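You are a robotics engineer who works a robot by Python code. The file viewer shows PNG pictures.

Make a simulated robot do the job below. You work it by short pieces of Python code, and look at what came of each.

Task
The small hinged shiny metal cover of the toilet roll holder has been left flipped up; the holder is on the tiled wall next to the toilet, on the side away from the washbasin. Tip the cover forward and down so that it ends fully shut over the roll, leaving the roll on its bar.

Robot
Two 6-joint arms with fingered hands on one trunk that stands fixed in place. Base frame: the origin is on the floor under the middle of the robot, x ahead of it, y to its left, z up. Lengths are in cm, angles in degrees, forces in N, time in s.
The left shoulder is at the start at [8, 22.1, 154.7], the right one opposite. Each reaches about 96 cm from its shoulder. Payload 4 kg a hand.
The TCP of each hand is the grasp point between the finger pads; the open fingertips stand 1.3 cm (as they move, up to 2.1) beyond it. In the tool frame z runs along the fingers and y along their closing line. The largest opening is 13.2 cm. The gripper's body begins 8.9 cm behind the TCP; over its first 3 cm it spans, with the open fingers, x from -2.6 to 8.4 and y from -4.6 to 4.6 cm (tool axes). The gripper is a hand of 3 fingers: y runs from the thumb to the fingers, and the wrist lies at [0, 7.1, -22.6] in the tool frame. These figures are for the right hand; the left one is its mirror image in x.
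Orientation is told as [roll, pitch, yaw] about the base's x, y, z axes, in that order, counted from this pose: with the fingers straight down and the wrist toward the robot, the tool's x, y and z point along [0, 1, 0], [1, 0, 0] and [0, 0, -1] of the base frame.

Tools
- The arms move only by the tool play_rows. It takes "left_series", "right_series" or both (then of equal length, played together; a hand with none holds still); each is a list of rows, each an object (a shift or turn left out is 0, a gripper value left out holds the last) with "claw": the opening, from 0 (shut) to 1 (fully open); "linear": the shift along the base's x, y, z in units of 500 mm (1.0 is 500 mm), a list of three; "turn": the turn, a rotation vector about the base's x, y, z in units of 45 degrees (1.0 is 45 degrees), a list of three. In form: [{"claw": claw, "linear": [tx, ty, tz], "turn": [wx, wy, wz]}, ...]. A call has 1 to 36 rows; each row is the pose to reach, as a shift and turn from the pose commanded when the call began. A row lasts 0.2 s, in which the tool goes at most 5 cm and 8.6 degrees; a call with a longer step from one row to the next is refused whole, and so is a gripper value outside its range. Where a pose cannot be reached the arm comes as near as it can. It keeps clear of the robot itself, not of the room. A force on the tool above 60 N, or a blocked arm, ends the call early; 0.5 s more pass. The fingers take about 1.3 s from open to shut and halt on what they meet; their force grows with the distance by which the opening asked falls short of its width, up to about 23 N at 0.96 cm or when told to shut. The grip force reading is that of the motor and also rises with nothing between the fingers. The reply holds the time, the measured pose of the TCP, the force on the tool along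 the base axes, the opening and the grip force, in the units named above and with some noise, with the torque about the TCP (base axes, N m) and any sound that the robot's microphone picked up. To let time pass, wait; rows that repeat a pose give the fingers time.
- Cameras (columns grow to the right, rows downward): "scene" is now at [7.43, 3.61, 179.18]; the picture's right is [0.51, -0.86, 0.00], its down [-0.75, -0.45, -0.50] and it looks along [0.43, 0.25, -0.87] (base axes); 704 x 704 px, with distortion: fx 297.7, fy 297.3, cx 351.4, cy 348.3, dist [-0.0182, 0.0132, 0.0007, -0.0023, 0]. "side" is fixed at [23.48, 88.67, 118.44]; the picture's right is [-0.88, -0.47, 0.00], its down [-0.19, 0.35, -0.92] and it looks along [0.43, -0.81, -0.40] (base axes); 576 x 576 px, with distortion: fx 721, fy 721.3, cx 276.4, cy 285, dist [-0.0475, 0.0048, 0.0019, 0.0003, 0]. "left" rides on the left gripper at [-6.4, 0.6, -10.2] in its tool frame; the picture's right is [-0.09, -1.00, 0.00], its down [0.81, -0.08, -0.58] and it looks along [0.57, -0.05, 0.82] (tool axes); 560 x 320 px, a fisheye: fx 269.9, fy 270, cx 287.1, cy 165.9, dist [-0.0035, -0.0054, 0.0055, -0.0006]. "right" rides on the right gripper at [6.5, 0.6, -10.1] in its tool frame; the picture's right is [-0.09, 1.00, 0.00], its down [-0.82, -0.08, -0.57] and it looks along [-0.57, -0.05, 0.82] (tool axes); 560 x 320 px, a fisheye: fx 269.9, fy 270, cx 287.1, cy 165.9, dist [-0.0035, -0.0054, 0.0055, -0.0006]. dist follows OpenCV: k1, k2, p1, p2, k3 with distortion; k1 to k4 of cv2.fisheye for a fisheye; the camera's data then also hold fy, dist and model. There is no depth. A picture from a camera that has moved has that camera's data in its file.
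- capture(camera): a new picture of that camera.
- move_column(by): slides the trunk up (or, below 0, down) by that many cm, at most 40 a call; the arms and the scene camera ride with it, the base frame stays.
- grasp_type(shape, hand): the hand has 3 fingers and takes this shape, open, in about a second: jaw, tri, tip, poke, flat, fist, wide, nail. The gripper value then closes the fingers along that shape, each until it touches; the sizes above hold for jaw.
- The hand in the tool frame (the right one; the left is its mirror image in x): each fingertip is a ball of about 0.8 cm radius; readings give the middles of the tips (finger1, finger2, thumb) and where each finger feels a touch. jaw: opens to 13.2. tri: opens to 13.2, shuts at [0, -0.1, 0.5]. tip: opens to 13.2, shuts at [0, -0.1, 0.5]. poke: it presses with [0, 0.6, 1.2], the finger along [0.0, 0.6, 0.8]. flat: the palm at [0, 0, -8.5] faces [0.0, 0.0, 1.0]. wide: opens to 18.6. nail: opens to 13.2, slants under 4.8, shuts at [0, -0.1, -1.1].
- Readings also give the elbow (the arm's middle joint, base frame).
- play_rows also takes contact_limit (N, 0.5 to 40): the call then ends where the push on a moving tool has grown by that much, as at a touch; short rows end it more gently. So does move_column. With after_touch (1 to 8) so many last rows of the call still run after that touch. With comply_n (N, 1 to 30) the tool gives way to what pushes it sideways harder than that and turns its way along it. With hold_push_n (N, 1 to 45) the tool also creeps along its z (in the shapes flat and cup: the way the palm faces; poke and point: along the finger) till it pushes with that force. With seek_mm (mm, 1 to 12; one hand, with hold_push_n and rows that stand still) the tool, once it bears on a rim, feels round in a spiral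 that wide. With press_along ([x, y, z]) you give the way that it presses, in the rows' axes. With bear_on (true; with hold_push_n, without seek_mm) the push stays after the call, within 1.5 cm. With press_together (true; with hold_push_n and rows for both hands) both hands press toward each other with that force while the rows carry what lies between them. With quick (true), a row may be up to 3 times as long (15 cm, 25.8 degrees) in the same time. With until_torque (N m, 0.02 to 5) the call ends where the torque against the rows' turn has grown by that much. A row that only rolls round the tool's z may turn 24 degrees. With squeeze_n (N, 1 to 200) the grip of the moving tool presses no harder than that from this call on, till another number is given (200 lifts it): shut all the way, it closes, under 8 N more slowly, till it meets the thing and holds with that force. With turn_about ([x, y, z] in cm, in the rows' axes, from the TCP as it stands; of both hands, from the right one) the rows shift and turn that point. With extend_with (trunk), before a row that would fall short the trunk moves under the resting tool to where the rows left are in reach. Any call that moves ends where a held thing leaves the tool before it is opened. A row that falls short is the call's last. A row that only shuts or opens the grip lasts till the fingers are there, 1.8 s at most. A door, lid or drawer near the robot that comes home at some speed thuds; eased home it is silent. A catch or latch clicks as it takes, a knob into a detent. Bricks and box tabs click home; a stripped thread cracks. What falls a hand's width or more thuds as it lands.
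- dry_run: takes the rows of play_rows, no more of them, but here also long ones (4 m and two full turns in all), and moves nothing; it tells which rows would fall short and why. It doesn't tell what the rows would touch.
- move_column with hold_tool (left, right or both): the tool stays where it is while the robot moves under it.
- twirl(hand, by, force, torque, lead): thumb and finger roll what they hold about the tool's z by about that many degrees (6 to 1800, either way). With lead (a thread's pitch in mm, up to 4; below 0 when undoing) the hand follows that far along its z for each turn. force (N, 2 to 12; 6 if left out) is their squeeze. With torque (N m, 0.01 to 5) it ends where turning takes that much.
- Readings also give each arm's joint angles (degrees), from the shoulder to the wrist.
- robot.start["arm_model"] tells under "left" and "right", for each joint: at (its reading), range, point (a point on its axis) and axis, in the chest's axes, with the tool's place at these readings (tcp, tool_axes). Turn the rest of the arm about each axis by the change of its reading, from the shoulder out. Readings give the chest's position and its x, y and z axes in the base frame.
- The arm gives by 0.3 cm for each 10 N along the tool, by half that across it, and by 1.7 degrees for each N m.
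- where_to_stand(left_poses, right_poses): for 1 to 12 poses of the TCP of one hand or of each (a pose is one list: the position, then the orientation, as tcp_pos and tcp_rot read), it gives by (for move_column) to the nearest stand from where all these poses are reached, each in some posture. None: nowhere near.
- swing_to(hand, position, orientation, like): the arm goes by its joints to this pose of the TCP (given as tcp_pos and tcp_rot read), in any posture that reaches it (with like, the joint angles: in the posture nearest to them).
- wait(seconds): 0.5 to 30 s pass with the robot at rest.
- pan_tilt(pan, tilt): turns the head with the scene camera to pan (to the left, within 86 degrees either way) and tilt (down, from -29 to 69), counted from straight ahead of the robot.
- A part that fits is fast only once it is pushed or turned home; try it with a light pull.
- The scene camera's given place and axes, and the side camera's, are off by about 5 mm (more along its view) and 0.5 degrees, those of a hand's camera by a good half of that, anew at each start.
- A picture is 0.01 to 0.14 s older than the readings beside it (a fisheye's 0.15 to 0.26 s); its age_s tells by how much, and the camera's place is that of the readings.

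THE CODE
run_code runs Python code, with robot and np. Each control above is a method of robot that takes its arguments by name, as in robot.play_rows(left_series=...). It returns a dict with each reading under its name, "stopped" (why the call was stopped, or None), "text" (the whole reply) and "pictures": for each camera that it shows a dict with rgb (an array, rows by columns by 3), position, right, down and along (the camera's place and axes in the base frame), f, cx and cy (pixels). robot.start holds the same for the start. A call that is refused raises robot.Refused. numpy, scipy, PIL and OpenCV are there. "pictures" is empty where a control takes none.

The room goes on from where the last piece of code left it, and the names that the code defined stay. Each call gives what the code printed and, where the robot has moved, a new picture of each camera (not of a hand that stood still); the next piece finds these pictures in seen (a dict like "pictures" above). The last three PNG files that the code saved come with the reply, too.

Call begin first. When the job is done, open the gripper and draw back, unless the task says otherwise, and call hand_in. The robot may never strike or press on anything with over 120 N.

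Request:
begin()

```text
The code runs in /workdir/runs/start0.
clock: 0.0
left_tcp_pos: [60.35, 22.2, 97.62]
left_tcp_rot: [-0.1, -28.7, 0.1]
left_ft_force: [-0.8, -1.0, 1.3]
left_wrist_torque: [-0.01, -0.01, -0.01]
left_grip_width: 13.25
left_grasp_force: 0.0
left_shape: jaw
left_fingertips: [[-1.22, 7.44, 0.51], [1.2, 7.39, 0.51], [0.0, -7.55, 0.39]]
left_joint angles: [0.0, 16.3, 0.0, 80.8, 0.0, -108.9, 0.0]
left_elbow: [22.28, 22.05, 119.85]
right_tcp_pos: [57.69, -0.04, 97.21]
right_tcp_rot: [0.0, -0.1, 0.1]
right_ft_force: [-0.5, 0.1, 0.9]
right_wrist_torque: [0.06, -0.05, 0.03]
right_grip_width: 13.17
right_grasp_force: 0.1
right_shape: jaw
right_fingertips: [[1.23, 7.46, 0.48], [-1.19, 7.38, 0.49], [-0.04, -7.49, 0.38]]
right_joint angles: [-20.9, 45.9, 0.0, 29.7, 14.6, -113.3, 22.1]
right_elbow: [35.52, -11.53, 131.19]
trunk travel left (down, up): [-79.9, 4.1]
chest position: [-1.12, 0.2, 154.92]
chest axes: [[1.0, 0.0, 0.0076], [0.0, 1.0, -0.0009], [-0.0076, 0.0009, 1.0]]
head pan, tilt: [30.7, 60.7]
at 0 s; pictures: scene, right, left, side
```

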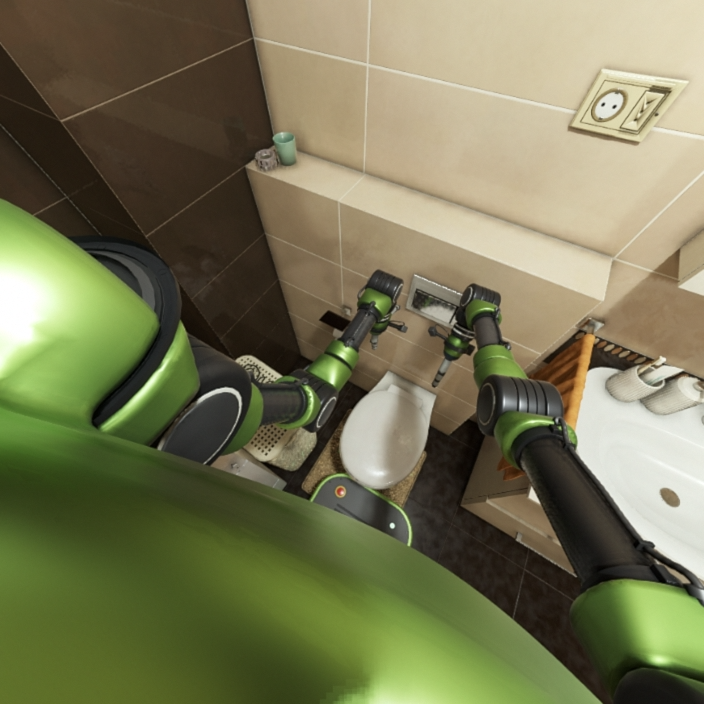

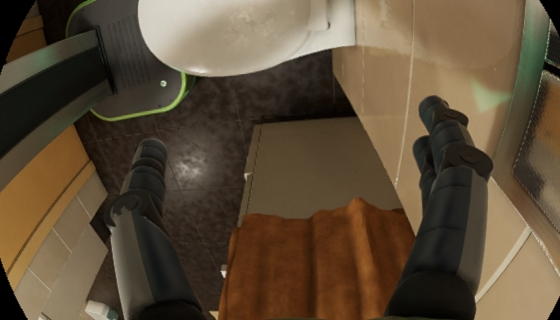

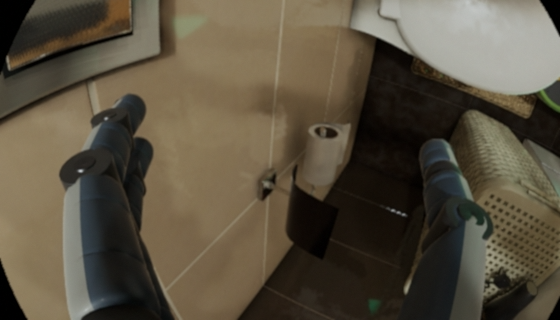

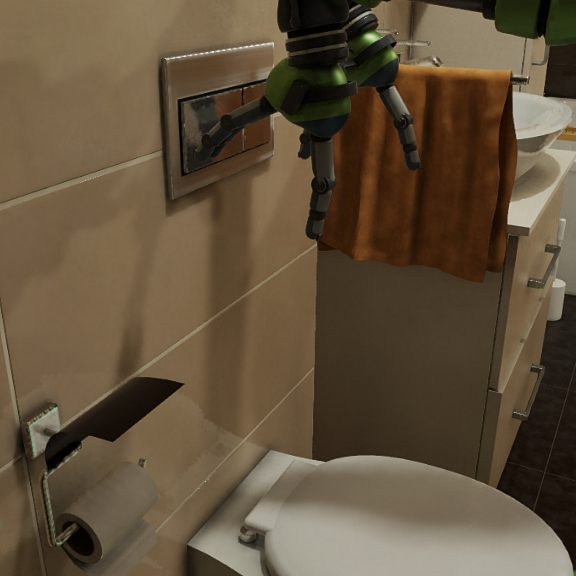

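```python
import cv2, json
from PIL import Image
s=robot.start
print(s.keys())
for k,v in s['pictures'].items():
    print(k,{a:b for a,b in v.items() if a!='rgb'})
print(s['arm_model'])
def crop(p,box,sc,name,gain=1.0):
    im=Image.fromarray(p['rgb']).crop(box)
    im=im.resize((int(im.width*sc),int(im.height*sc)),Image.BICUBIC)
    a=np.array(im).astype(float)/255
    a=(a**(1/gain)*255).astype(np.uint8)
    Image.fromarray(a).save(name)
P=s['pictures']
crop(P['side'],(0,350,220,576),4.5,'a.png',1.6)
crop(P['left'],(230,100,390,280),5.5,'b.png',1.6)
crop(P['scene'],(280,260,420,400),7,'c.png',1.4)
```

```text
dict_keys(['stopped', 'text', 'clock', 'left_tcp_pos', 'left_tcp_rot', 'left_ft_force', 'left_wrist_torque', 'left_grip_width', 'left_grasp_force', 'left_shape', 'left_fingertips', 'left_joint angles', 'left_elbow', 'right_tcp_pos', 'right_tcp_rot', 'right_ft_force', 'right_wrist_torque', 'right_grip_width', 'right_grasp_force', 'right_shape', 'right_fingertips', 'right_joint angles', 'right_elbow', 'trunk travel left (down, up)', 'chest position', 'chest axes', 'head pan, tilt', 'pictures', 'arm_model'])
scene {'position': array([  7.43,   3.61, 179.18]), 'right': array([ 0.5109, -0.8596,  0.0047]), 'down': array([-0.7455, -0.4458, -0.4954]), 'along': array([ 0.428 ,  0.2496, -0.8686]), 'f': 297.7, 'cx': 351.4, 'cy': 348.3, 'fy': 297.3, 'dist': array([-0.0182,  0.0132,  0.0007, -0.0023,  0.    ]), 'model': 'radial', 'age_s': 0.095}
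right {'position': array([ 58.34,   6.54, 107.33]), 'right': array([ 0.9957, -0.0918, -0.    ]), 'down': array([-0.075 , -0.8136,  0.5766]), 'along': array([-0.053 , -0.5741, -0.8171]), 'f': 269.9, 'cx': 287.1, 'cy': 165.9, 'fy': 270.0, 'dist': array([-0.0035, -0.0054,  0.0055, -0.0006]), 'model': 'fisheye', 'age_s': 0.174}
left {'position': array([ 56.06,  15.74, 106.76]), 'right': array([-0.8736, -0.0932, -0.4777]), 'down': array([-0.3421,  0.8157,  0.4665]), 'along': array([ 0.3462,  0.5709, -0.7445]), 'f': 269.9, 'cx': 287.1, 'cy': 165.9, 'fy': 270.0, 'dist': array([-0.0035, -0.0054,  0.0055, -0.0006]), 'model': 'fisheye', 'age_s': 0.171}
side {'position': array([ 23.48,  88.67, 118.44]), 'right': array([-0.8816, -0.472 ,  0.    ]), 'down': array([-0.1868,  0.3488, -0.9184]), 'along': array([ 0.4335, -0.8097, -0.3957]), 'f': 721.0, 'cx': 276.4, 'cy': 285.0, 'fy': 721.3, 'dist': array([-0.0475,  0.0048,  0.0019,  0.0003,  0.    ]), 'model': 'radial', 'age_s': 0.111}
{'left': {'at': [0.0, 16.33, 0.0, 80.83, 0.0, -108.89, 0.0], 'range': [[-107.0, 107.0], [-66.0, 124.0], [0.0, 0.0], [2.0, 147.0], [-164.0, 164.0], [-115.0, 115.0], [-172.0, 172.0]], 'point': [[9.26, 21.94, 10.17], [9.18, 21.94, -0.19], [12.26, 21.95, -11.01], [23.1, 21.98, -35.22], [34.41, 21.98, -37.71], [57.51, 21.98, -34.98], [56.04, 21.98, -41.82]], 'axis': [[0.0076, -0.0009, 1.0], [0.0, -1.0, -0.0009], [0.0, 0.0, 0.0], [0.0, -1.0, -0.0009], [-0.9931, 0.0001, -0.1172], [0.0, -1.0, -0.0009], [0.2107, -0.0009, 0.9776]], 'slides': [False, False, False, False, False, False, False], 'tcp': [61.79, 22.0, -58.23], 'tool_axes': [[0.0, 1.0, 0.0009], [0.8843, -0.0004, 0.467], [0.467, 0.0008, -0.8843]]}, 'right': {'at': [-20.91, 45.92, 0.0, 29.65, 14.55, -113.32, 22.09], 'range': [[-107.0, 107.0], [-66.0, 124.0],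 [0.0, 0.0], [2.0, 147.0], [-164.0, 164.0], [-115.0, 115.0], [-172.0, 172.0]], 'point': [[9.26, -22.23, 10.13], [9.18, -22.22, -0.23], [16.67, -19.33, -8.11], [36.63, -11.64, -23.79], [45.6, -8.19, -30.26], [66.59, -0.15, -36.21], [62.02, -0.14, -41.51]], 'axis': [[-0.0076, 0.0009, -1.0], [0.3569, -0.9341, -0.0036], [0.0, 0.0, 0.0], [0.3569, -0.9341, -0.0036], [0.9027, 0.3459, -0.2557], [0.2852, -0.9263, -0.2463], [-0.6532, 0.0003, -0.7572]], 'slides': [False, False, False, False, False, False, False], 'tcp': [59.22, -0.13, -58.67], 'tool_axes': [[-0.0005, 1.0, 0.0008], [0.9999, 0.0005, -0.0136], [-0.0136, 0.0008, -0.9999]]}}
at 0 s; pictures: a.png, b.png, c.png
```

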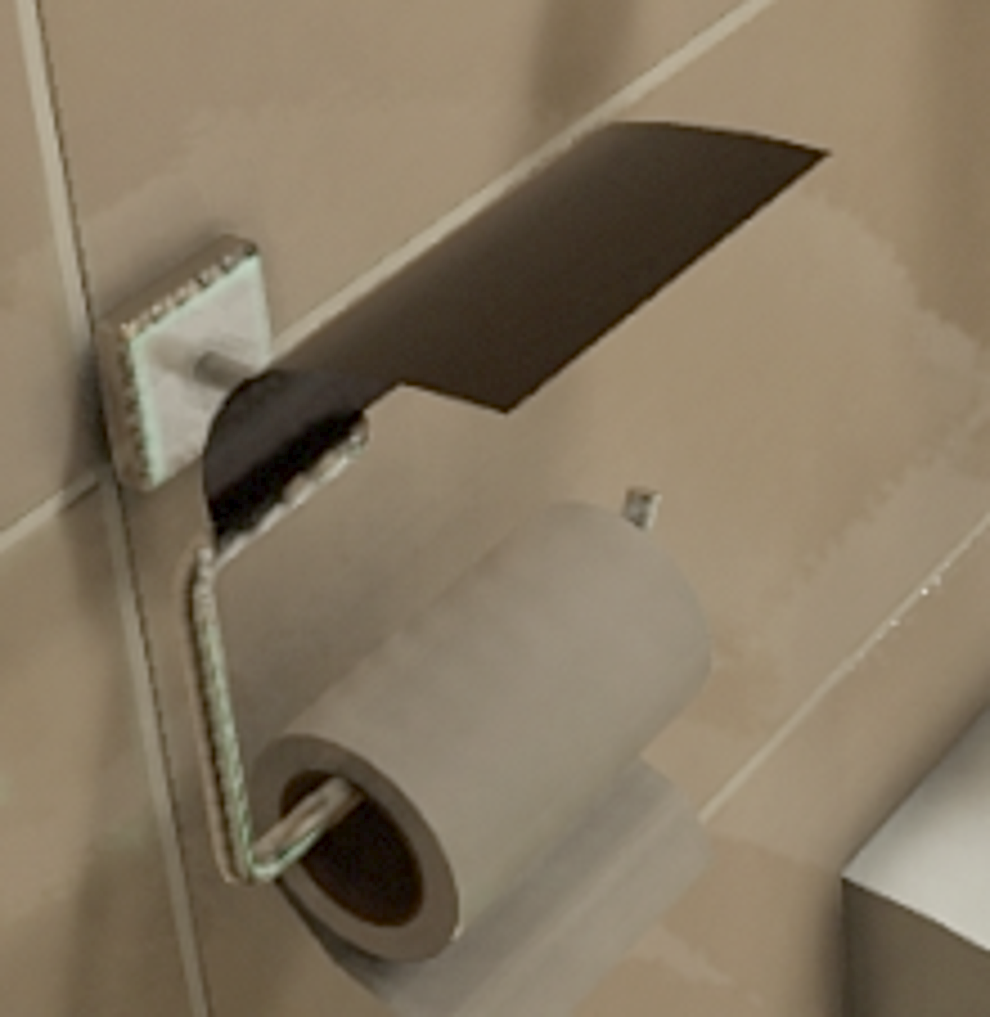

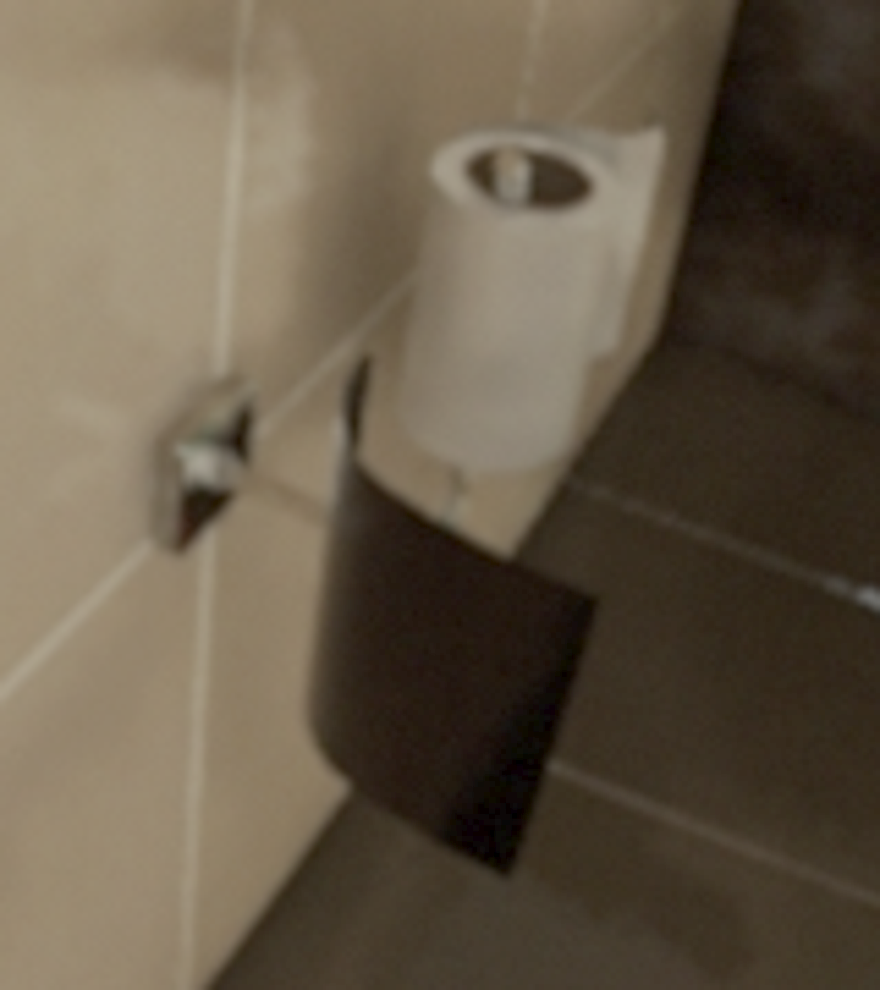

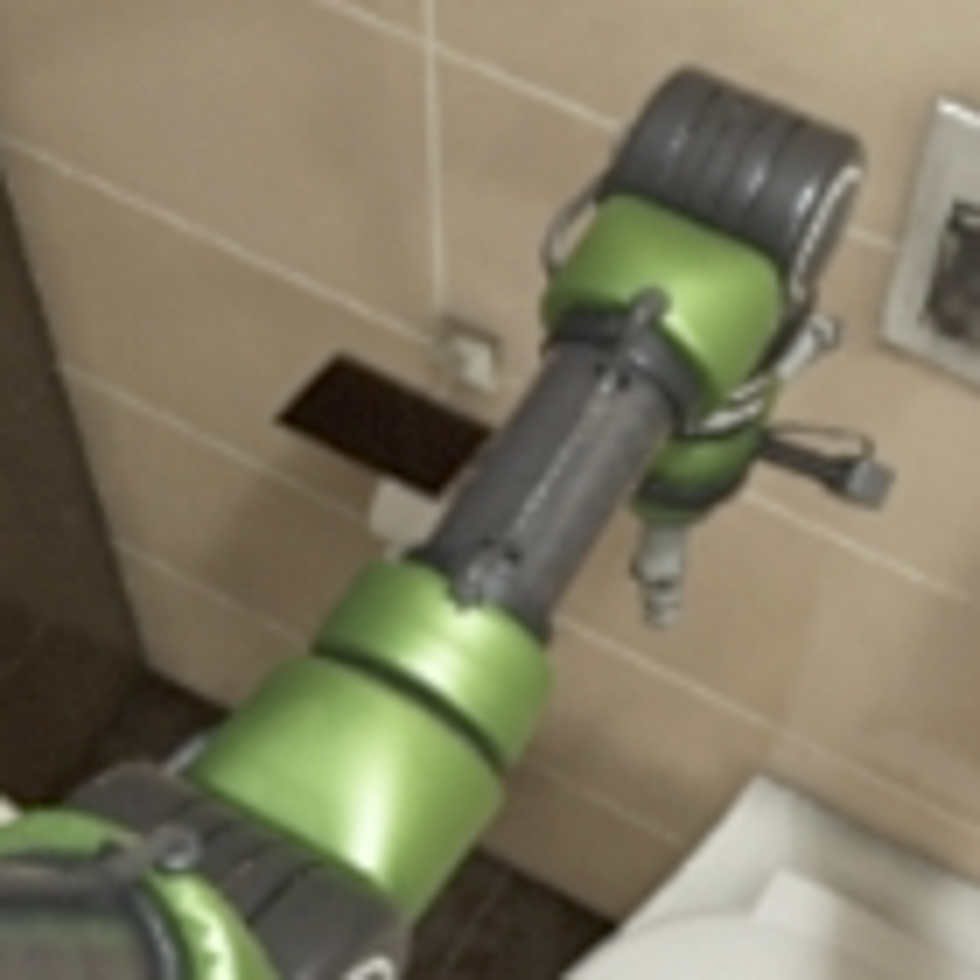

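```python
def K(p): return np.array([[p['f'],0,p['cx']],[0,p.get('fy',p['f']),p['cy']],[0,0,1.]])
def ray(p,uv):
    a=np.array([[uv]],float)
    if p['model']=='fisheye': n=cv2.fisheye.undistortPoints(a,K(p),np.array(p['dist'],float))[0,0]
    else: n=cv2.undistortPoints(a,K(p),np.array(p['dist'],float))[0,0]
    d=n[0]*np.array(p['right'])+n[1]*np.array(p['down'])+np.array(p['along'])
    return np.array(p['position'],float),d/np.linalg.norm(d)
def proj(p,X):
    X=np.atleast_2d(np.array(X,float))-p['position']
    c=np.stack([X@p['right'],X@p['down'],X@p['along']],1)
    if p['model']=='fisheye': return cv2.fisheye.projectPoints(c[None],np.zeros(3),np.zeros(3),K(p),np.array(p['dist'],float))[0][0]
    return cv2.projectPoints(c,np.zeros(3),np.zeros(3),K(p),np.array(p['dist'],float))[0][:,0]
def tri(*obs):
    A=np.zeros((3,3));b=np.zeros(3);rs=[]
    for p,uv in obs:
        o,d=ray(p,uv);M=np.eye(3)-np.outer(d,d);A+=M;b+=M@o;rs.append((o,M))
    X=np.linalg.solve(A,b)
    return X.round(2),[round(float(np.linalg.norm(M@(X-o))),2) for o,M in rs]
def onplane(p,uv,ax,v):
    o,d=ray(p,uv);return (o+d*(v-o[ax])/d[ax]).round(2)
S=lambda x,y:(P['side'],(x/4.5-.5,350+y/4.5-.5))
L=lambda x,y:(P['left'],(230+x/5.5-.5,100+y/5.5-.5))
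C=lambda x,y:(P['scene'],(280+x/7-.5,260+y/7-.5))
print('front +y',tri(S(506,412),L(511,877),C(275,418)))
print('front -y',tri(S(829,153),L(597,597)))
print('plate',tri(S(200,365),L(205,462),C(470,352)))
print('bar tip',tri(S(643,492),L(512,160)))
print('hinge -y', L(365,355))
print('tile cross',tri(S(108,480),L(205,500),C(440,350)))
```

```text
front +y (array([60.34, 49.72, 81.38]), [0.14, 0.25, 0.11])
front -y (array([60.38, 38.72, 81.28]), [0.22, 0.22])
plate (array([74.19, 45.12, 75.18]), [0.03, 0.03, 0.01])
bar tip (array([68.88, 35.96, 67.32]), [0.28, 0.28])
hinge -y ({'position': array([ 56.06,  15.74, 106.76]), 'right': array([-0.8736, -0.0932, -0.4777]), 'down': array([-0.3421,  0.8157,  0.4665]), 'along': array([ 0.3462,  0.5709, -0.7445]), 'f': 269.9, 'cx': 287.1, 'cy': 165.9, 'fy': 270.0, 'dist': array([-0.0035, -0.0054,  0.0055, -0.0006]), 'model': 'fisheye', 'age_s': 0.171, 'rgb': array([[[0, 1, 0],
        [0, 0, 0],
        [0, 1, 0],
        ...,
        [0, 1, 0],
        [0, 0, 0],
        [0, 0, 0]],

       [[1, 1, 0],
        [0, 0, 0],
        [0, 1, 1],
        ...,
        [0, 1, 0],
        [0, 0, 0],
        [1, 2, 1]],

       [[1, 0, 0],
        [1, 0, 0],
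        [0, 0, 1],
        ...,
        [0, 0, 0],
        [0, 0, 0],
        [1, 1, 1]],

       ...,

       [[0, 1, 1],
        [0, 0, 0],
        [0, 0, 1],
        ...,
        [0, 0, 0],
        [0, 0, 0],
        [0, 0, 0]],

       [[0, 1, 1],
        [0, 1, 0],
        [0, 0, 0],
        ...,
        [0, 1, 0],
        [0, 0, 0],
        [1, 0, 1]],

       [[0, 0, 0],
        [0, 0, 0],
        [1, 0, 0],
        ...,
        [0, 0, 0],
        [0, 0, 0],
        [0, 0, 0]]], shape=(320, 560, 3), dtype=uint8)}, (295.8636363636364, 164.04545454545456))
tile cross (array([74.67, 47.76, 73.61]), [0.1, 0.39, 0.35])
at 0 s; pictures: none, as the robot has not moved
```

```python
for xy in [(506,412),(450,395),(400,383),(340,372),(290,368),(250,380),(220,410),(205,450),(205,490),(213,530),(212,555),(200,565),(240,870)]:
    print(xy,onplane(*S(*xy),1,49.7))
print()
for xy in [(829,153),(760,135),(700,126),(650,122),(615,123)]:
    print(xy,onplane(*S(*xy),1,38.7))
print()
for xy in [(597,597),(510,558),(440,522),(390,490),(355,455),(348,420),(352,385),(365,355)]:
    print(xy,onplane(*L(*xy),1,38.7))
print('roll')
for y in [48,49]:
  for xy in [(295,735),(250,790),(400,958),(460,920),(355,847),(280,870),(420,810)]:
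    print(xy,onplane(*S(*xy),1,y))
for y in [37,38]:
  for xy in [(432,170),(610,185),(530,180),(520,128),(520,225)]:
    print(xy,onplane(*L(*xy),1,y))
```

```text
(506, 412) [60.52 49.7  81.39]
(450, 395) [61.93 49.7  81.31]
(400, 383) [63.22 49.7  81.16]
(340, 372) [64.83 49.7  80.88]
(290, 368) [66.22 49.7  80.51]
(250, 380) [67.42 49.7  79.82]
(220, 410) [68.44 49.7  78.74]
(205, 450) [69.08 49.7  77.51]
(205, 490) [69.28 49.7  76.42]
(213, 530) [69.23 49.7  75.4 ]
(212, 555) [69.38 49.7  74.69]
(200, 565) [69.81 49.7  74.27]
(240, 870) [70.15 49.7  65.63]

(829, 153) [60.64 38.7  81.3 ]
(760, 135) [62.5  38.7  81.23]
(700, 126) [64.18 38.7  80.99]
(650, 122) [65.61 38.7  80.69]
(615, 123) [66.65 38.7  80.38]

(597, 597) [60.21 38.7  81.13]
(510, 558) [62.48 38.7  81.03]
(440, 522) [64.43 38.7  80.79]
(390, 490) [65.97 38.7  80.41]
(355, 455) [67.32 38.7  79.69]
(348, 420) [68.14 38.7  78.5 ]
(352, 385) [68.77 38.7  77.06]
(365, 355) [69.13 38.7  75.59]
roll
(295, 735) [69.62 48.   68.43]
(250, 790) [71.39 48.   66.08]
(400, 958) [67.31 48.   62.89]
(460, 920) [65.26 48.   64.98]
(355, 847) [68.24 48.   65.78]
(280, 870) [70.82 48.   63.94]
(420, 810) [66.03 48.   67.82]
(295, 735) [68.49 49.   69.66]
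(250, 790) [70.22 49.   67.37]
(400, 958) [66.24 49.   64.25]
(460, 920) [64.23 49.   66.3 ]
(355, 847) [67.14 49.   67.07]
(280, 870) [69.66 49.   65.28]
(420, 810) [64.98 49.   69.06]
(432, 170) [71.14 37.   67.39]
(610, 185) [66.08 37.   64.45]
(530, 180) [68.34 37.   65.92]
(520, 128) [70.06 37.   62.48]
(520, 225) [67.48 37.   68.91]
(432, 170) [71.85 38.   65.53]
(610, 185) [66.55 38.   62.46]
(530, 180) [68.91 38.   64.  ]
(520, 128) [70.72 38.   60.4 ]
(520, 225) [68.02 38.   67.13]
at 0 s; pictures: none, as the robot has not moved
```

```python
from scipy.spatial.transform import Rotation as Ro
r=robot.grasp_type(shape='poke',hand='left')
print(r['text'])
for pitch in [-15,-25,-35,-45]:
    print(pitch,robot.where_to_stand(left_poses=[[62,44.2,88,0,pitch,0],[62,44.2,82,0,pitch,0],[58,44.2,75,0,pitch,0],[63,44.2,66,0,pitch,0],[52,44.2,70,0,pitch,0]]))
```

```text
clock: 1.6
left_tcp_pos: [60.35, 22.25, 97.6]
left_tcp_rot: [-0.1, -28.8, 0.2]
left_ft_force: [0.7, -0.1, -0.3]
left_wrist_torque: [-0.02, 0.04, 0.0]
left_grip_width: 0.01
left_grasp_force: 0.1
left_shape: poke
left_fingertips: [[-1.13, 1.16, -2.0], [1.16, 1.18, -1.98], [0.0, 2.54, -1.2]]
left_joint angles: [0.1, 16.3, 0.0, 80.9, 0.0, -108.8, -0.1]
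left_elbow: [21.86, 22.28, 119.49]
right_tcp_pos: [57.74, -0.04, 97.26]
right_tcp_rot: [0.0, -0.2, 0.1]
right_ft_force: [-0.1, -0.2, -0.3]
right_wrist_torque: [0.0, 0.03, -0.02]
right_grip_width: 13.17
right_grasp_force: 0.0
right_shape: jaw
right_fingertips: [[1.23, 7.46, 0.48], [-1.19, 7.38, 0.49], [-0.04, -7.49, 0.38]]
right_joint angles: [-20.9, 45.9, 0.0, 29.9, 14.5, -113.4, 22.1]
right_elbow: [35.52, -11.53, 131.19]
trunk travel left (down, up): [-79.9, 4.1]
chest position: [-1.11, 0.2, 154.92]
chest axes: [[1.0, 0.0, 0.0076], [0.0, 1.0, -0.0009], [-0.0076, 0.0009, 1.0]]
head pan, tilt: [30.7, 60.7]
-15 {'stopped': None, 'text': 'by: None', 'by': None, 'pictures': {}}
-25 {'stopped': None, 'text': 'by: None', 'by': None, 'pictures': {}}
-35 {'stopped': None, 'text': 'by: None', 'by': None, 'pictures': {}}
-45 {'stopped': None, 'text': 'by: None', 'by': None, 'pictures': {}}
at 2 s; pictures: scene, left, side
```

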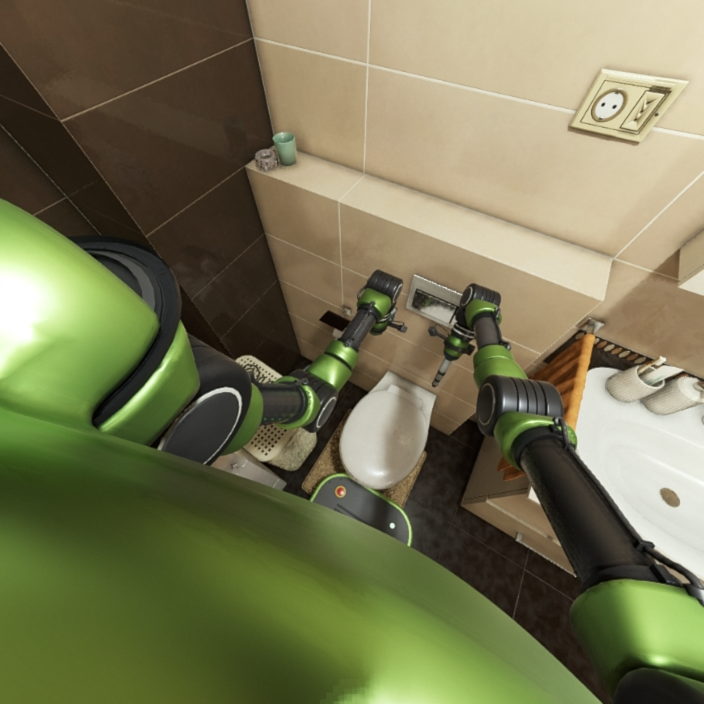

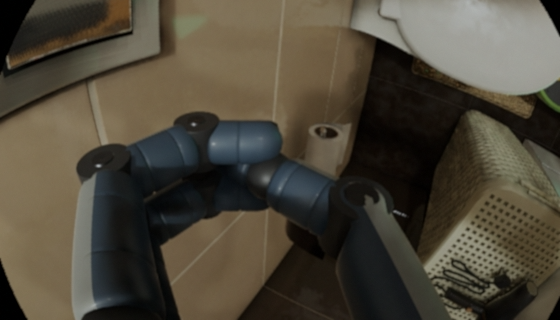

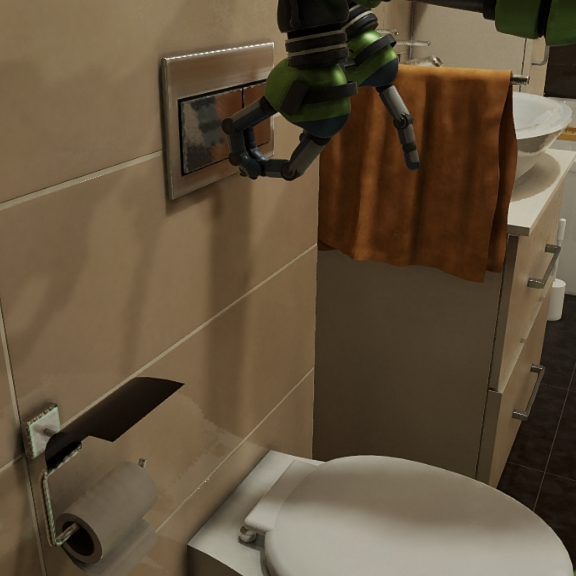

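```python
r=robot.wait(seconds=1.0)
print(r['left_fingertips'],r['left_grip_width'],r['left_grasp_force'])
for pitch in [0,-15,-30,-45,-60,-75]:
    print(pitch,[robot.where_to_stand(left_poses=[p+[0,pitch,0]])['by'] for p in [[62,44.2,88],[62,44.2,82],[58,44.2,75],[63,44.2,66],[52,44.2,70]]])
p=robot.capture(camera='side')['pictures']['side']
crop(p,(200,40,400,220),5,'a.png',1.6)
```

```text
[[-1.24, 1.37, -2.2], [1.23, 1.41, -2.14], [-0.02, 2.75, -1.36]] 0.01 0.0
0 [None, None, None, None, None]
-15 [-10.0, None, -20.0, None, -20.0]
-30 [-10.0, -20.0, -20.0, -40.0, -30.0]
-45 [-20.0, -20.0, -30.0, -40.0, -30.0]
-60 [-20.0, -20.0, -30.0, -40.0, -30.0]
-75 [-20.0, -20.0, -30.0, -40.0, -30.0]
at 3 s; pictures: scene, side, a.png
```

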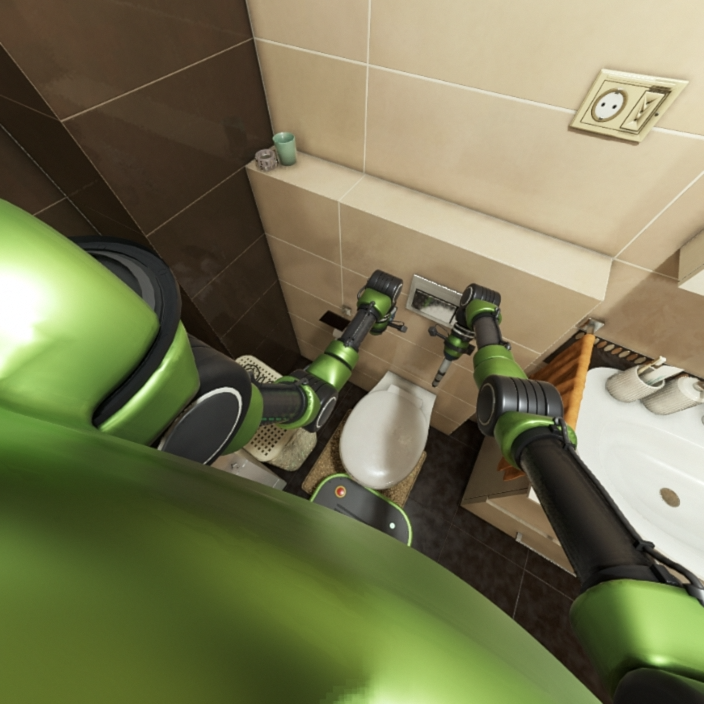

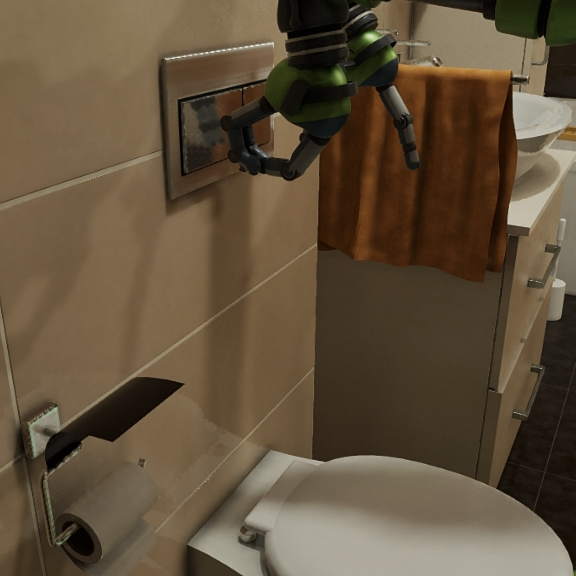

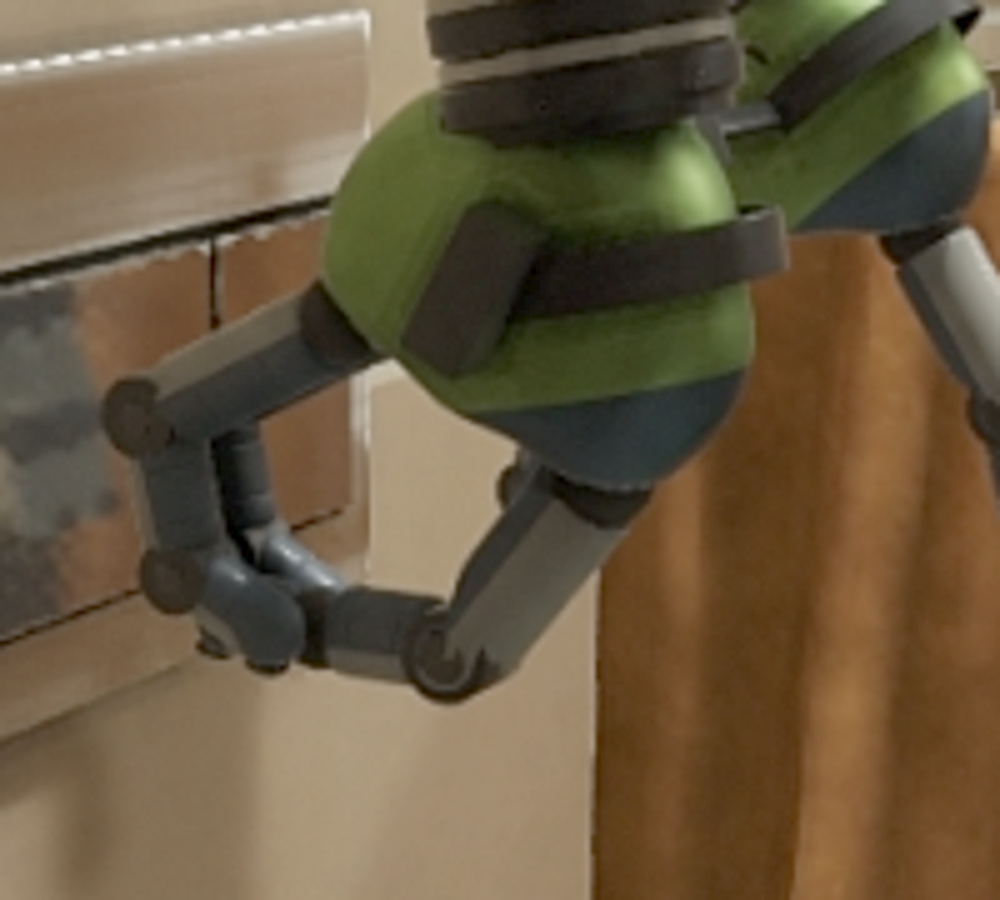

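```python
def show(r,h='left'):
    print('t',r['clock'],'stopped',r['stopped'],'pos',r[h+'_tcp_pos'],'rot',r[h+'_tcp_rot'],'F',r[h+'_ft_force'],'T',r[h+'_wrist_torque'],'w',r[h+'_grip_width'])
    print('   tips',r[h+'_fingertips'],'q',r[h+'_joint angles'],'elbow',r[h+'_elbow'])
    for l in r['text'].split('\n'):
        if not any(l.startswith(k) for k in ['left_','right_','clock','trunk','chest','head']) or 'touch' in l: print('   >',l)
r=robot.grasp_type(shape='jaw',hand='left');show(r)
r=robot.play_rows(left_series=[{'claw':0.0}]*3,squeeze_n=8);show(r)
print(robot.where_to_stand(left_poses=[[62,44.2,88,0,-35,0],[62,44.2,82,0,-35,0],[58,44.2,75,0,-50,0],[63,44.2,66,0,-65,0],[52,44.2,66,0,-65,0]]))
p=robot.capture(camera='side')['pictures']['side']
crop(p,(200,40,400,220),5,'a.png',1.6)
```

```text
t 3.5 stopped None pos [60.35, 22.25, 97.6] rot [-0.1, -28.8, 0.2] F [-0.5, 0.0, -0.1] T [0.02, 0.01, -0.02] w 13.09
   tips [[-1.26, 7.3, 0.61], [1.15, 7.2, 0.62], [-0.03, -6.7, 0.71]] q [0.1, 16.3, 0.0, 80.9, 0.0, -108.8, -0.1] elbow [22.29, 22.22, 119.79]
t 10.2 stopped None pos [60.53, 22.09, 97.54] rot [-0.1, -28.8, 0.2] F [1.0, 0.7, 1.0] T [-0.05, 0.01, -0.02] w 0.0
   tips [[-1.19, 0.19, 0.46], [1.16, 0.18, 0.43], [-0.08, -0.49, 0.28]] q [-0.1, 16.4, 0.0, 80.5, 0.1, -108.6, 0.1] elbow [22.16, 21.93, 119.89]
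   > left joints allow a turn about the tool's z of: [170.0, -170.0]
{'stopped': None, 'text': 'by: None', 'by': None, 'pictures': {}}
at 10 s; pictures: scene, side, a.png
```

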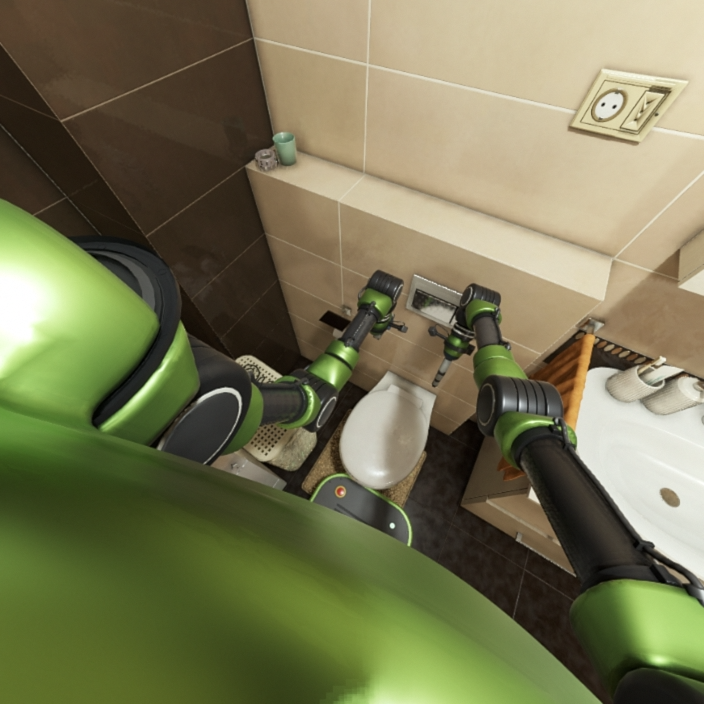

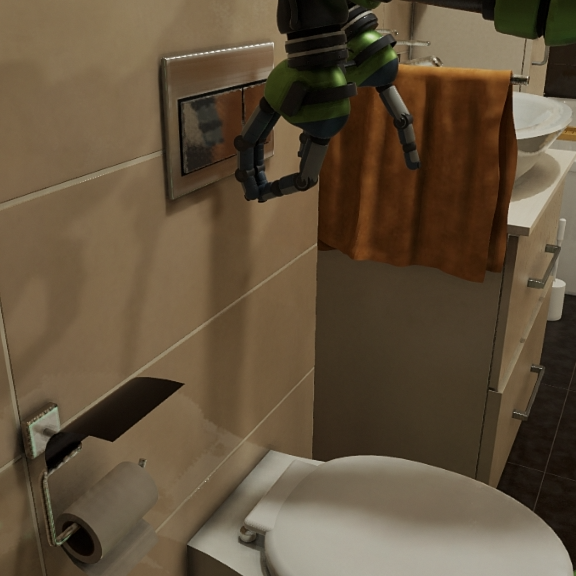

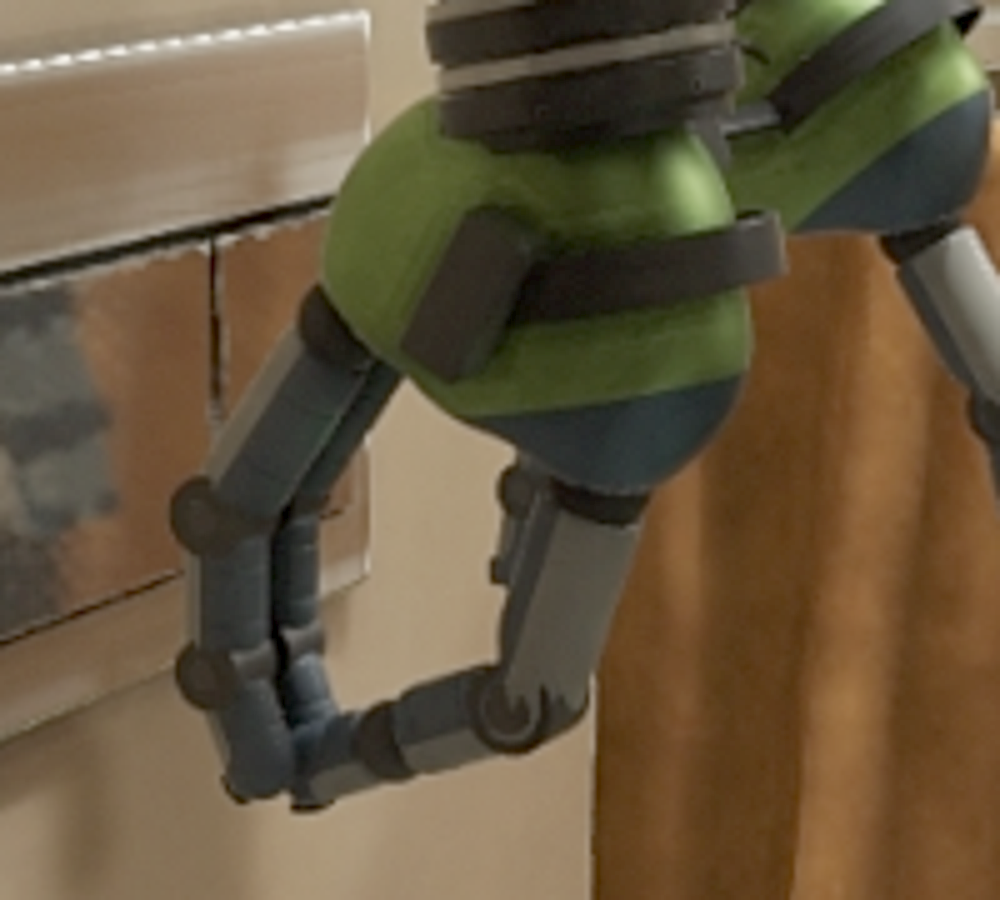

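```python
from scipy.optimize import least_squares
R0=np.array([[0,1,0],[1,0,0],[0,0,-1.]]).T
def Rtool(rpy): return Ro.from_euler('xyz',rpy,degrees=True).as_matrix()@R0
am=robot.start['arm_model']['left']
CA=np.array(robot.start['chest axes']).T; CP=np.array(robot.start['chest position'])
def fk(q,dz=0,full=False):
    R=np.eye(3);t=np.zeros(3);pts=[]
    for i in range(7):
        ax=np.array(am['axis'][i]);p=np.array(am['point'][i])
        pts.append(R@p+t)
        if np.linalg.norm(ax)<.5: continue
        Ri=Ro.from_rotvec(ax/np.linalg.norm(ax)*np.radians(q[i]-am['at'][i])).as_matrix()
        t=t+R@(p-Ri@p);R=R@Ri
    o=CP+[0,0,dz]
    pos=o+CA@(R@np.array(am['tcp'])+t);Rt=CA@R@np.array(am['tool_axes']).T
    if full: return pos,Rt,[o+CA@p for p in pts]
    return pos,Rt
idx=[0,1,3,4,5,6]
def ik(pos,rpy,dz,q0=None):
    q0=np.array(am['at'] if q0 is None else q0,float);Rd=Rtool(rpy)
    def f(x):
        q=np.zeros(7);q[idx]=x;p,R=fk(q,dz)
        return np.r_[p-pos,30*Ro.from_matrix(R@Rd.T).as_rotvec()]
    s=least_squares(f,q0[idx]);q=np.zeros(7);q[idx]=s.x
    return q.round(0),round(float(np.linalg.norm(s.fun)),2)
print(fk(am['at']))
for dz in [-25,-30,-35,-40]:
    print('dz',dz)
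    for p in [[62,44.2,88,0,-35,0],[62,44.2,82,0,-35,0],[62,44.2,88,0,-45,0],[62,44.2,82,0,-45,0],[58,44.2,75,0,-50,0],[64,44.2,66,0,-45,0],[64,44.2,66,0,-65,0],[52,44.2,66,0,-65,0]]:
        q,e=ik(np.array(p[:3]),p[3:],dz);print(p,q,e,fk(q,dz,True)[2][3].round(0),fk(q,dz,True)[2][5].round(0))
```

```text
(array([61.112548, 22.147593, 97.139804]), array([[-6.84000000e-06,  8.80750800e-01,  4.73720680e-01],
       [ 1.00000081e+00,  2.03000000e-05,  4.13000000e-06],
       [ 0.00000000e+00,  4.73721040e-01, -8.80751520e-01]]))
dz -25
[62, 44.2, 88, 0, -35, 0] [  25.   26.    0.   92.   -3. -123.  -27.] 0.0 [26. 31. 98.] [ 55.  44. 110.]
[62, 44.2, 82, 0, -35, 0] [  25.   23.    0.   86.   -2. -114.  -26.] 0.0 [25. 30. 97.] [ 55.  44. 104.]
[62, 44.2, 88, 0, -45, 0] [  27.   20.    0.   99.    2. -114.  -26.] 0.0 [23. 30. 96.] [ 51.  44. 109.]
[62, 44.2, 82, 0, -45, 0] [  27.   17.    0.   92.    2. -105.  -26.] 0.0 [21. 29. 95.] [ 51.  44. 103.]
[58, 44.2, 75, 0, -50, 0] [ 31.   8.   0.  91.   5. -91. -30.] 0.0 [16. 27. 93.] [45. 44. 95.]
[64, 44.2, 66, 0, -45, 0] [ 26.  21.   0.  60.   2. -76. -27.] 0.0 [23. 30. 96.] [53. 44. 87.]
[64, 44.2, 66, 0, -65, 0] [ 30.  13.   0.  63.  15. -55. -36.] 0.0 [19. 28. 94.] [47. 44. 82.]
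[52, 44.2, 66, 0, -65, 0] [ 40.  -3.   0.  82.  18. -61. -46.] 0.0 [ 9. 23. 92.] [35. 44. 82.]
dz -30
[62, 44.2, 88, 0, -35, 0] [  25.   29.    0.   96.   -3. -130.  -27.] 0.0 [28. 31. 94.] [ 55.  44. 110.]
[62, 44.2, 82, 0, -35, 0] [  25.   25.    0.   91.   -2. -121.  -26.] 0.0 [26. 30. 92.] [ 55.  44. 104.]
[62, 44.2, 88, 0, -45, 0] [  27.   23.    0.  103.    3. -122.  -26.] 0.0 [24. 30. 92.] [ 51.  44. 109.]
[62, 44.2, 82, 0, -45, 0] [  27.   20.    0.   98.    2. -113.  -26.] 0.0 [23. 30. 91.] [ 51.  44. 104.]
[58, 44.2, 75, 0, -50, 0] [ 31.   9.   0.  99.   5. -99. -29.] 0.0 [16. 27. 88.] [45. 44. 95.]
[64, 44.2, 66, 0, -45, 0] [ 26.  19.   0.  71.   2. -86. -26.] 0.0 [22. 29. 91.] [53. 44. 87.]
[64, 44.2, 66, 0, -65, 0] [ 30.  11.   0.  75.  14. -64. -34.] 0.0 [17. 28. 89.] [47. 45. 83.]
[52, 44.2, 66, 0, -65, 0] [ 40.  -5.   0.  93.  17. -69. -43.] 0.0 [ 8. 22. 87.] [35. 44. 82.]
dz -35
[62, 44.2, 88, 0, -35, 0] [  25.   33.    0.   99.   -3. -136.  -27.] 0.0 [29. 32. 90.] [ 55.  44. 110.]
[62, 44.2, 82, 0, -35, 0] [  25.   28.    0.   95.   -3. -128.  -27.] 0.0 [27. 31. 88.] [ 55.  44. 104.]
[62, 44.2, 88, 0, -45, 0] [  27.   28.    0.  106.    3. -129.  -25.] 0.0 [27. 32. 88.] [ 51.  44. 109.]
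[62, 44.2, 82, 0, -45, 0] [  27.   23.    0.  102.    3. -120.  -26.] 0.0 [24. 30. 87.] [ 51.  44. 103.]
[58, 44.2, 75, 0, -50, 0] [  31.   11.    0.  105.    5. -107.  -29.] 0.0 [17. 28. 84.] [45. 44. 95.]
[64, 44.2, 66, 0, -45, 0] [ 26.  19.   0.  80.   2. -94. -26.] 0.0 [22. 29. 86.] [53. 44. 87.]
[64, 44.2, 66, 0, -65, 0] [ 30.  10.   0.  84.  13. -72. -31.] 0.0 [17. 27. 84.] [47. 44. 82.]
[52, 44.2, 66, 0, -65, 0] [ 40.  -6.   0. 102.  16. -77. -41.] 0.0 [ 8. 22. 82.] [34. 44. 82.]
dz -40
[62, 44.2, 88, 0, -35, 0] [  25.   38.    0.  100.   -4. -143.  -28.] 0.0 [32. 33. 88.] [ 55.  44. 110.]
[62, 44.2, 82, 0, -35, 0] [  25.   32.    0.   98.   -3. -135.  -27.] 0.0 [29. 32. 85.] [ 55.  44. 104.]
[62, 44.2, 88, 0, -45, 0] [  27.   33.    0.  107.    3. -135.  -25.] 0.0 [29. 33. 85.] [ 51.  44. 109.]
[62, 44.2, 82, 0, -45, 0] [  27.   27.    0.  105.    3. -127.  -25.] 0.0 [26. 31. 83.] [ 51.  44. 103.]
[58, 44.2, 75, 0, -50, 0] [  31.   14.    0.  110.    6. -115.  -28.] 0.0 [19. 29. 79.] [45. 44. 95.]
[64, 44.2, 66, 0, -45, 0] [  26.   20.    0.   87.    2. -102.  -26.] 0.0 [23. 29. 81.] [53. 44. 87.]
[64, 44.2, 66, 0, -65, 0] [ 30.  10.   0.  92.  12. -80. -30.] 0.0 [17. 27. 79.] [47. 44. 82.]
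[52, 44.2, 66, 0, -65, 0] [ 40.  -5.   0. 110.  16. -85. -38.] 0.0 [ 8. 22. 77.] [35. 44. 82.]
at 10 s; pictures: none, as the robot has not moved
```

```python
cmd={'left':(np.array(r['left_tcp_pos']),Rtool(r['left_tcp_rot'])),'right':(np.array(r['right_tcp_pos']),Rtool(r['right_tcp_rot']))}
def rows_to(h,pos,rpy,n):
    p0,Ra=cmd[h];rv=Ro.from_matrix(Rtool(rpy)@Ra.T).as_rotvec(degrees=True);d=np.array(pos)-p0
    out=[]
    for i in range(1,n+1):
        s=i/n;s=0.5*s+0.5*(3*s*s-2*s**3)
        out.append({'linear':(d*s/50).tolist(),'turn':(rv*s/45).tolist()})
    return out
for p in [[54,44.2,90,0,-45,0],[62,44.2,85,0,-36,0],[62,44.2,82,0,-34,0],[64,44.2,66,0,-45,0],[64,44.2,66,0,-65,0],[64,44.2,66,0,-75,0]]:
    print(p,ik(np.array(p[:3]),p[3:],-20))
ls=rows_to('left',[55,44.2,109],[0,-48,0],16); rs=rows_to('right',[55,-2,97],[0,-28,0],16)
print(robot.dry_run(left_series=ls,right_series=rs)['text'])
```

```text
[54, 44.2, 90, 0, -45, 0] (array([  32.,    9.,    0.,  109.,    3., -114.,  -31.]), 0.0)
[62, 44.2, 85, 0, -36, 0] (array([  25.,   22.,    0.,   85.,   -2., -110.,  -26.]), 0.0)
[62, 44.2, 82, 0, -34, 0] (array([  25.,   22.,    0.,   79.,   -3., -107.,  -26.]), 0.0)
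[64, 44.2, 66, 0, -45, 0] (array([ 26.,  25.,   0.,  44.,   2., -65., -27.]), 0.0)
[64, 44.2, 66, 0, -65, 0] (array([ 30.,  18.,   0.,  46.,  18., -43., -41.]), 0.0)
[64, 44.2, 66, 0, -75, 0] (array([ 31.,  19.,   0.,  39.,  35., -31., -58.]), 0.0)
right hand would fall short: row 3, 4, 5, 6, 7, 8, 9, 10, 11, 12, 13, 14, 15, 16 (row 3: joint 5 at its end (1 is at the shoulder); short by 0.4 cm and 4.0 degrees; another posture of the arm reaches the last pose; with extend_with the robot looks for a place from which the rows are in reach)
left fingertips at the last pose, as now bent (base frame): [[55.3, 43.0, 108.8], [55.4, 45.4, 108.8], [54.8, 44.2, 108.4]]
right fingertips at the last pose, as now bent (base frame): [[62.1, -0.7, 99.7], [62.1, -3.1, 99.7], [48.8, -1.9, 92.8]]
at 10 s; pictures: scene, side
```

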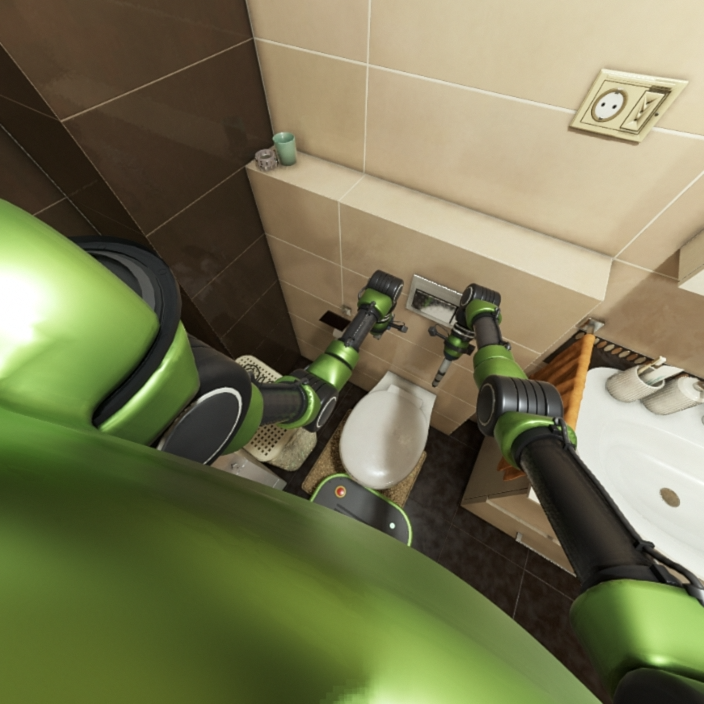

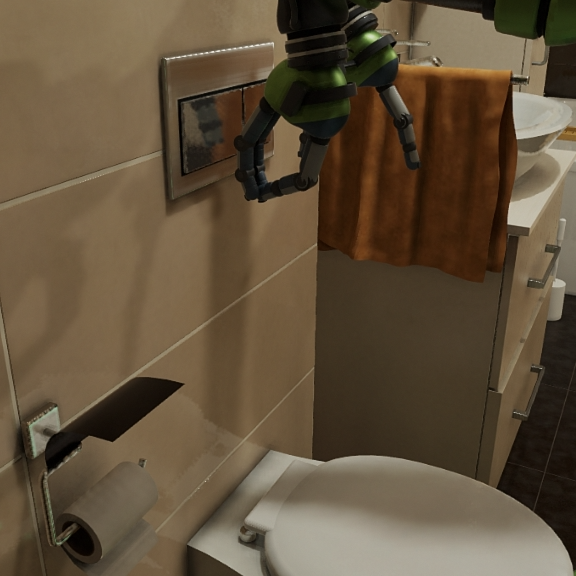

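```python
for tgt in [([55,-2,90],[0,-25,0]),([56,-2,88],[0,-25,0]),([57,-1,88],[0,-25,0])]:
    rs=rows_to('right',*tgt,16)
    t=robot.dry_run(left_series=ls,right_series=rs)['text'];print(tgt,t)
    if 'short' not in t:
        r=robot.play_rows(left_series=ls,right_series=rs);show(r);show(r,'right')
        cmd['left']=(np.array([55,44.2,109.]),Rtool([0,-48,0]));cmd['right']=(np.array(tgt[0],float),Rtool(tgt[1]))
        break
```

```text
([55, -2, 90], [0, -25, 0]) every row is in reach
left fingertips at the last pose, as now bent (base frame): [[55.3, 43.0, 108.8], [55.4, 45.4, 108.8], [54.8, 44.2, 108.4]]
right fingertips at the last pose, as now bent (base frame): [[62.2, -0.7, 92.3], [62.2, -3.1, 92.3], [48.7, -1.9, 86.2]]
t 14.7 stopped None pos [54.99, 44.05, 108.88] rot [0.1, -48.0, -0.4] F [1.1, 0.3, -0.1] T [0.0, -0.01, 0.0] w 0.0
   tips [[-1.19, 0.19, 0.46], [1.16, 0.18, 0.43], [-0.08, -0.49, 0.28]] q [31.3, 8.7, 0.0, 105.5, 3.9, -107.8, -30.1] elbow [16.21, 26.96, 118.56]
   > left joints allow a turn about the tool's z of: [130.0, -210.0]
   > right joints allow a turn about the tool's z of: [130.0, -200.0]
t 14.7 stopped None pos [55.24, -1.9, 89.68] rot [-0.1, -24.9, -0.1] F [-0.4, 0.3, 0.2] T [-0.01, -0.02, -0.01] w 13.17
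   tips [[1.23, 7.46, 0.48], [-1.19, 7.38, 0.49], [-0.04, -7.49, 0.38]] q [-24.0, 19.4, 0.0, 63.3, 6.3, -97.0, 24.0] elbow [22.44, -15.61, 120.69]
   > left joints allow a turn about the tool's z of: [130.0, -210.0]
   > right joints allow a turn about the tool's z of: [130.0, -200.0]
at 15 s; pictures: scene, right, left, side
```

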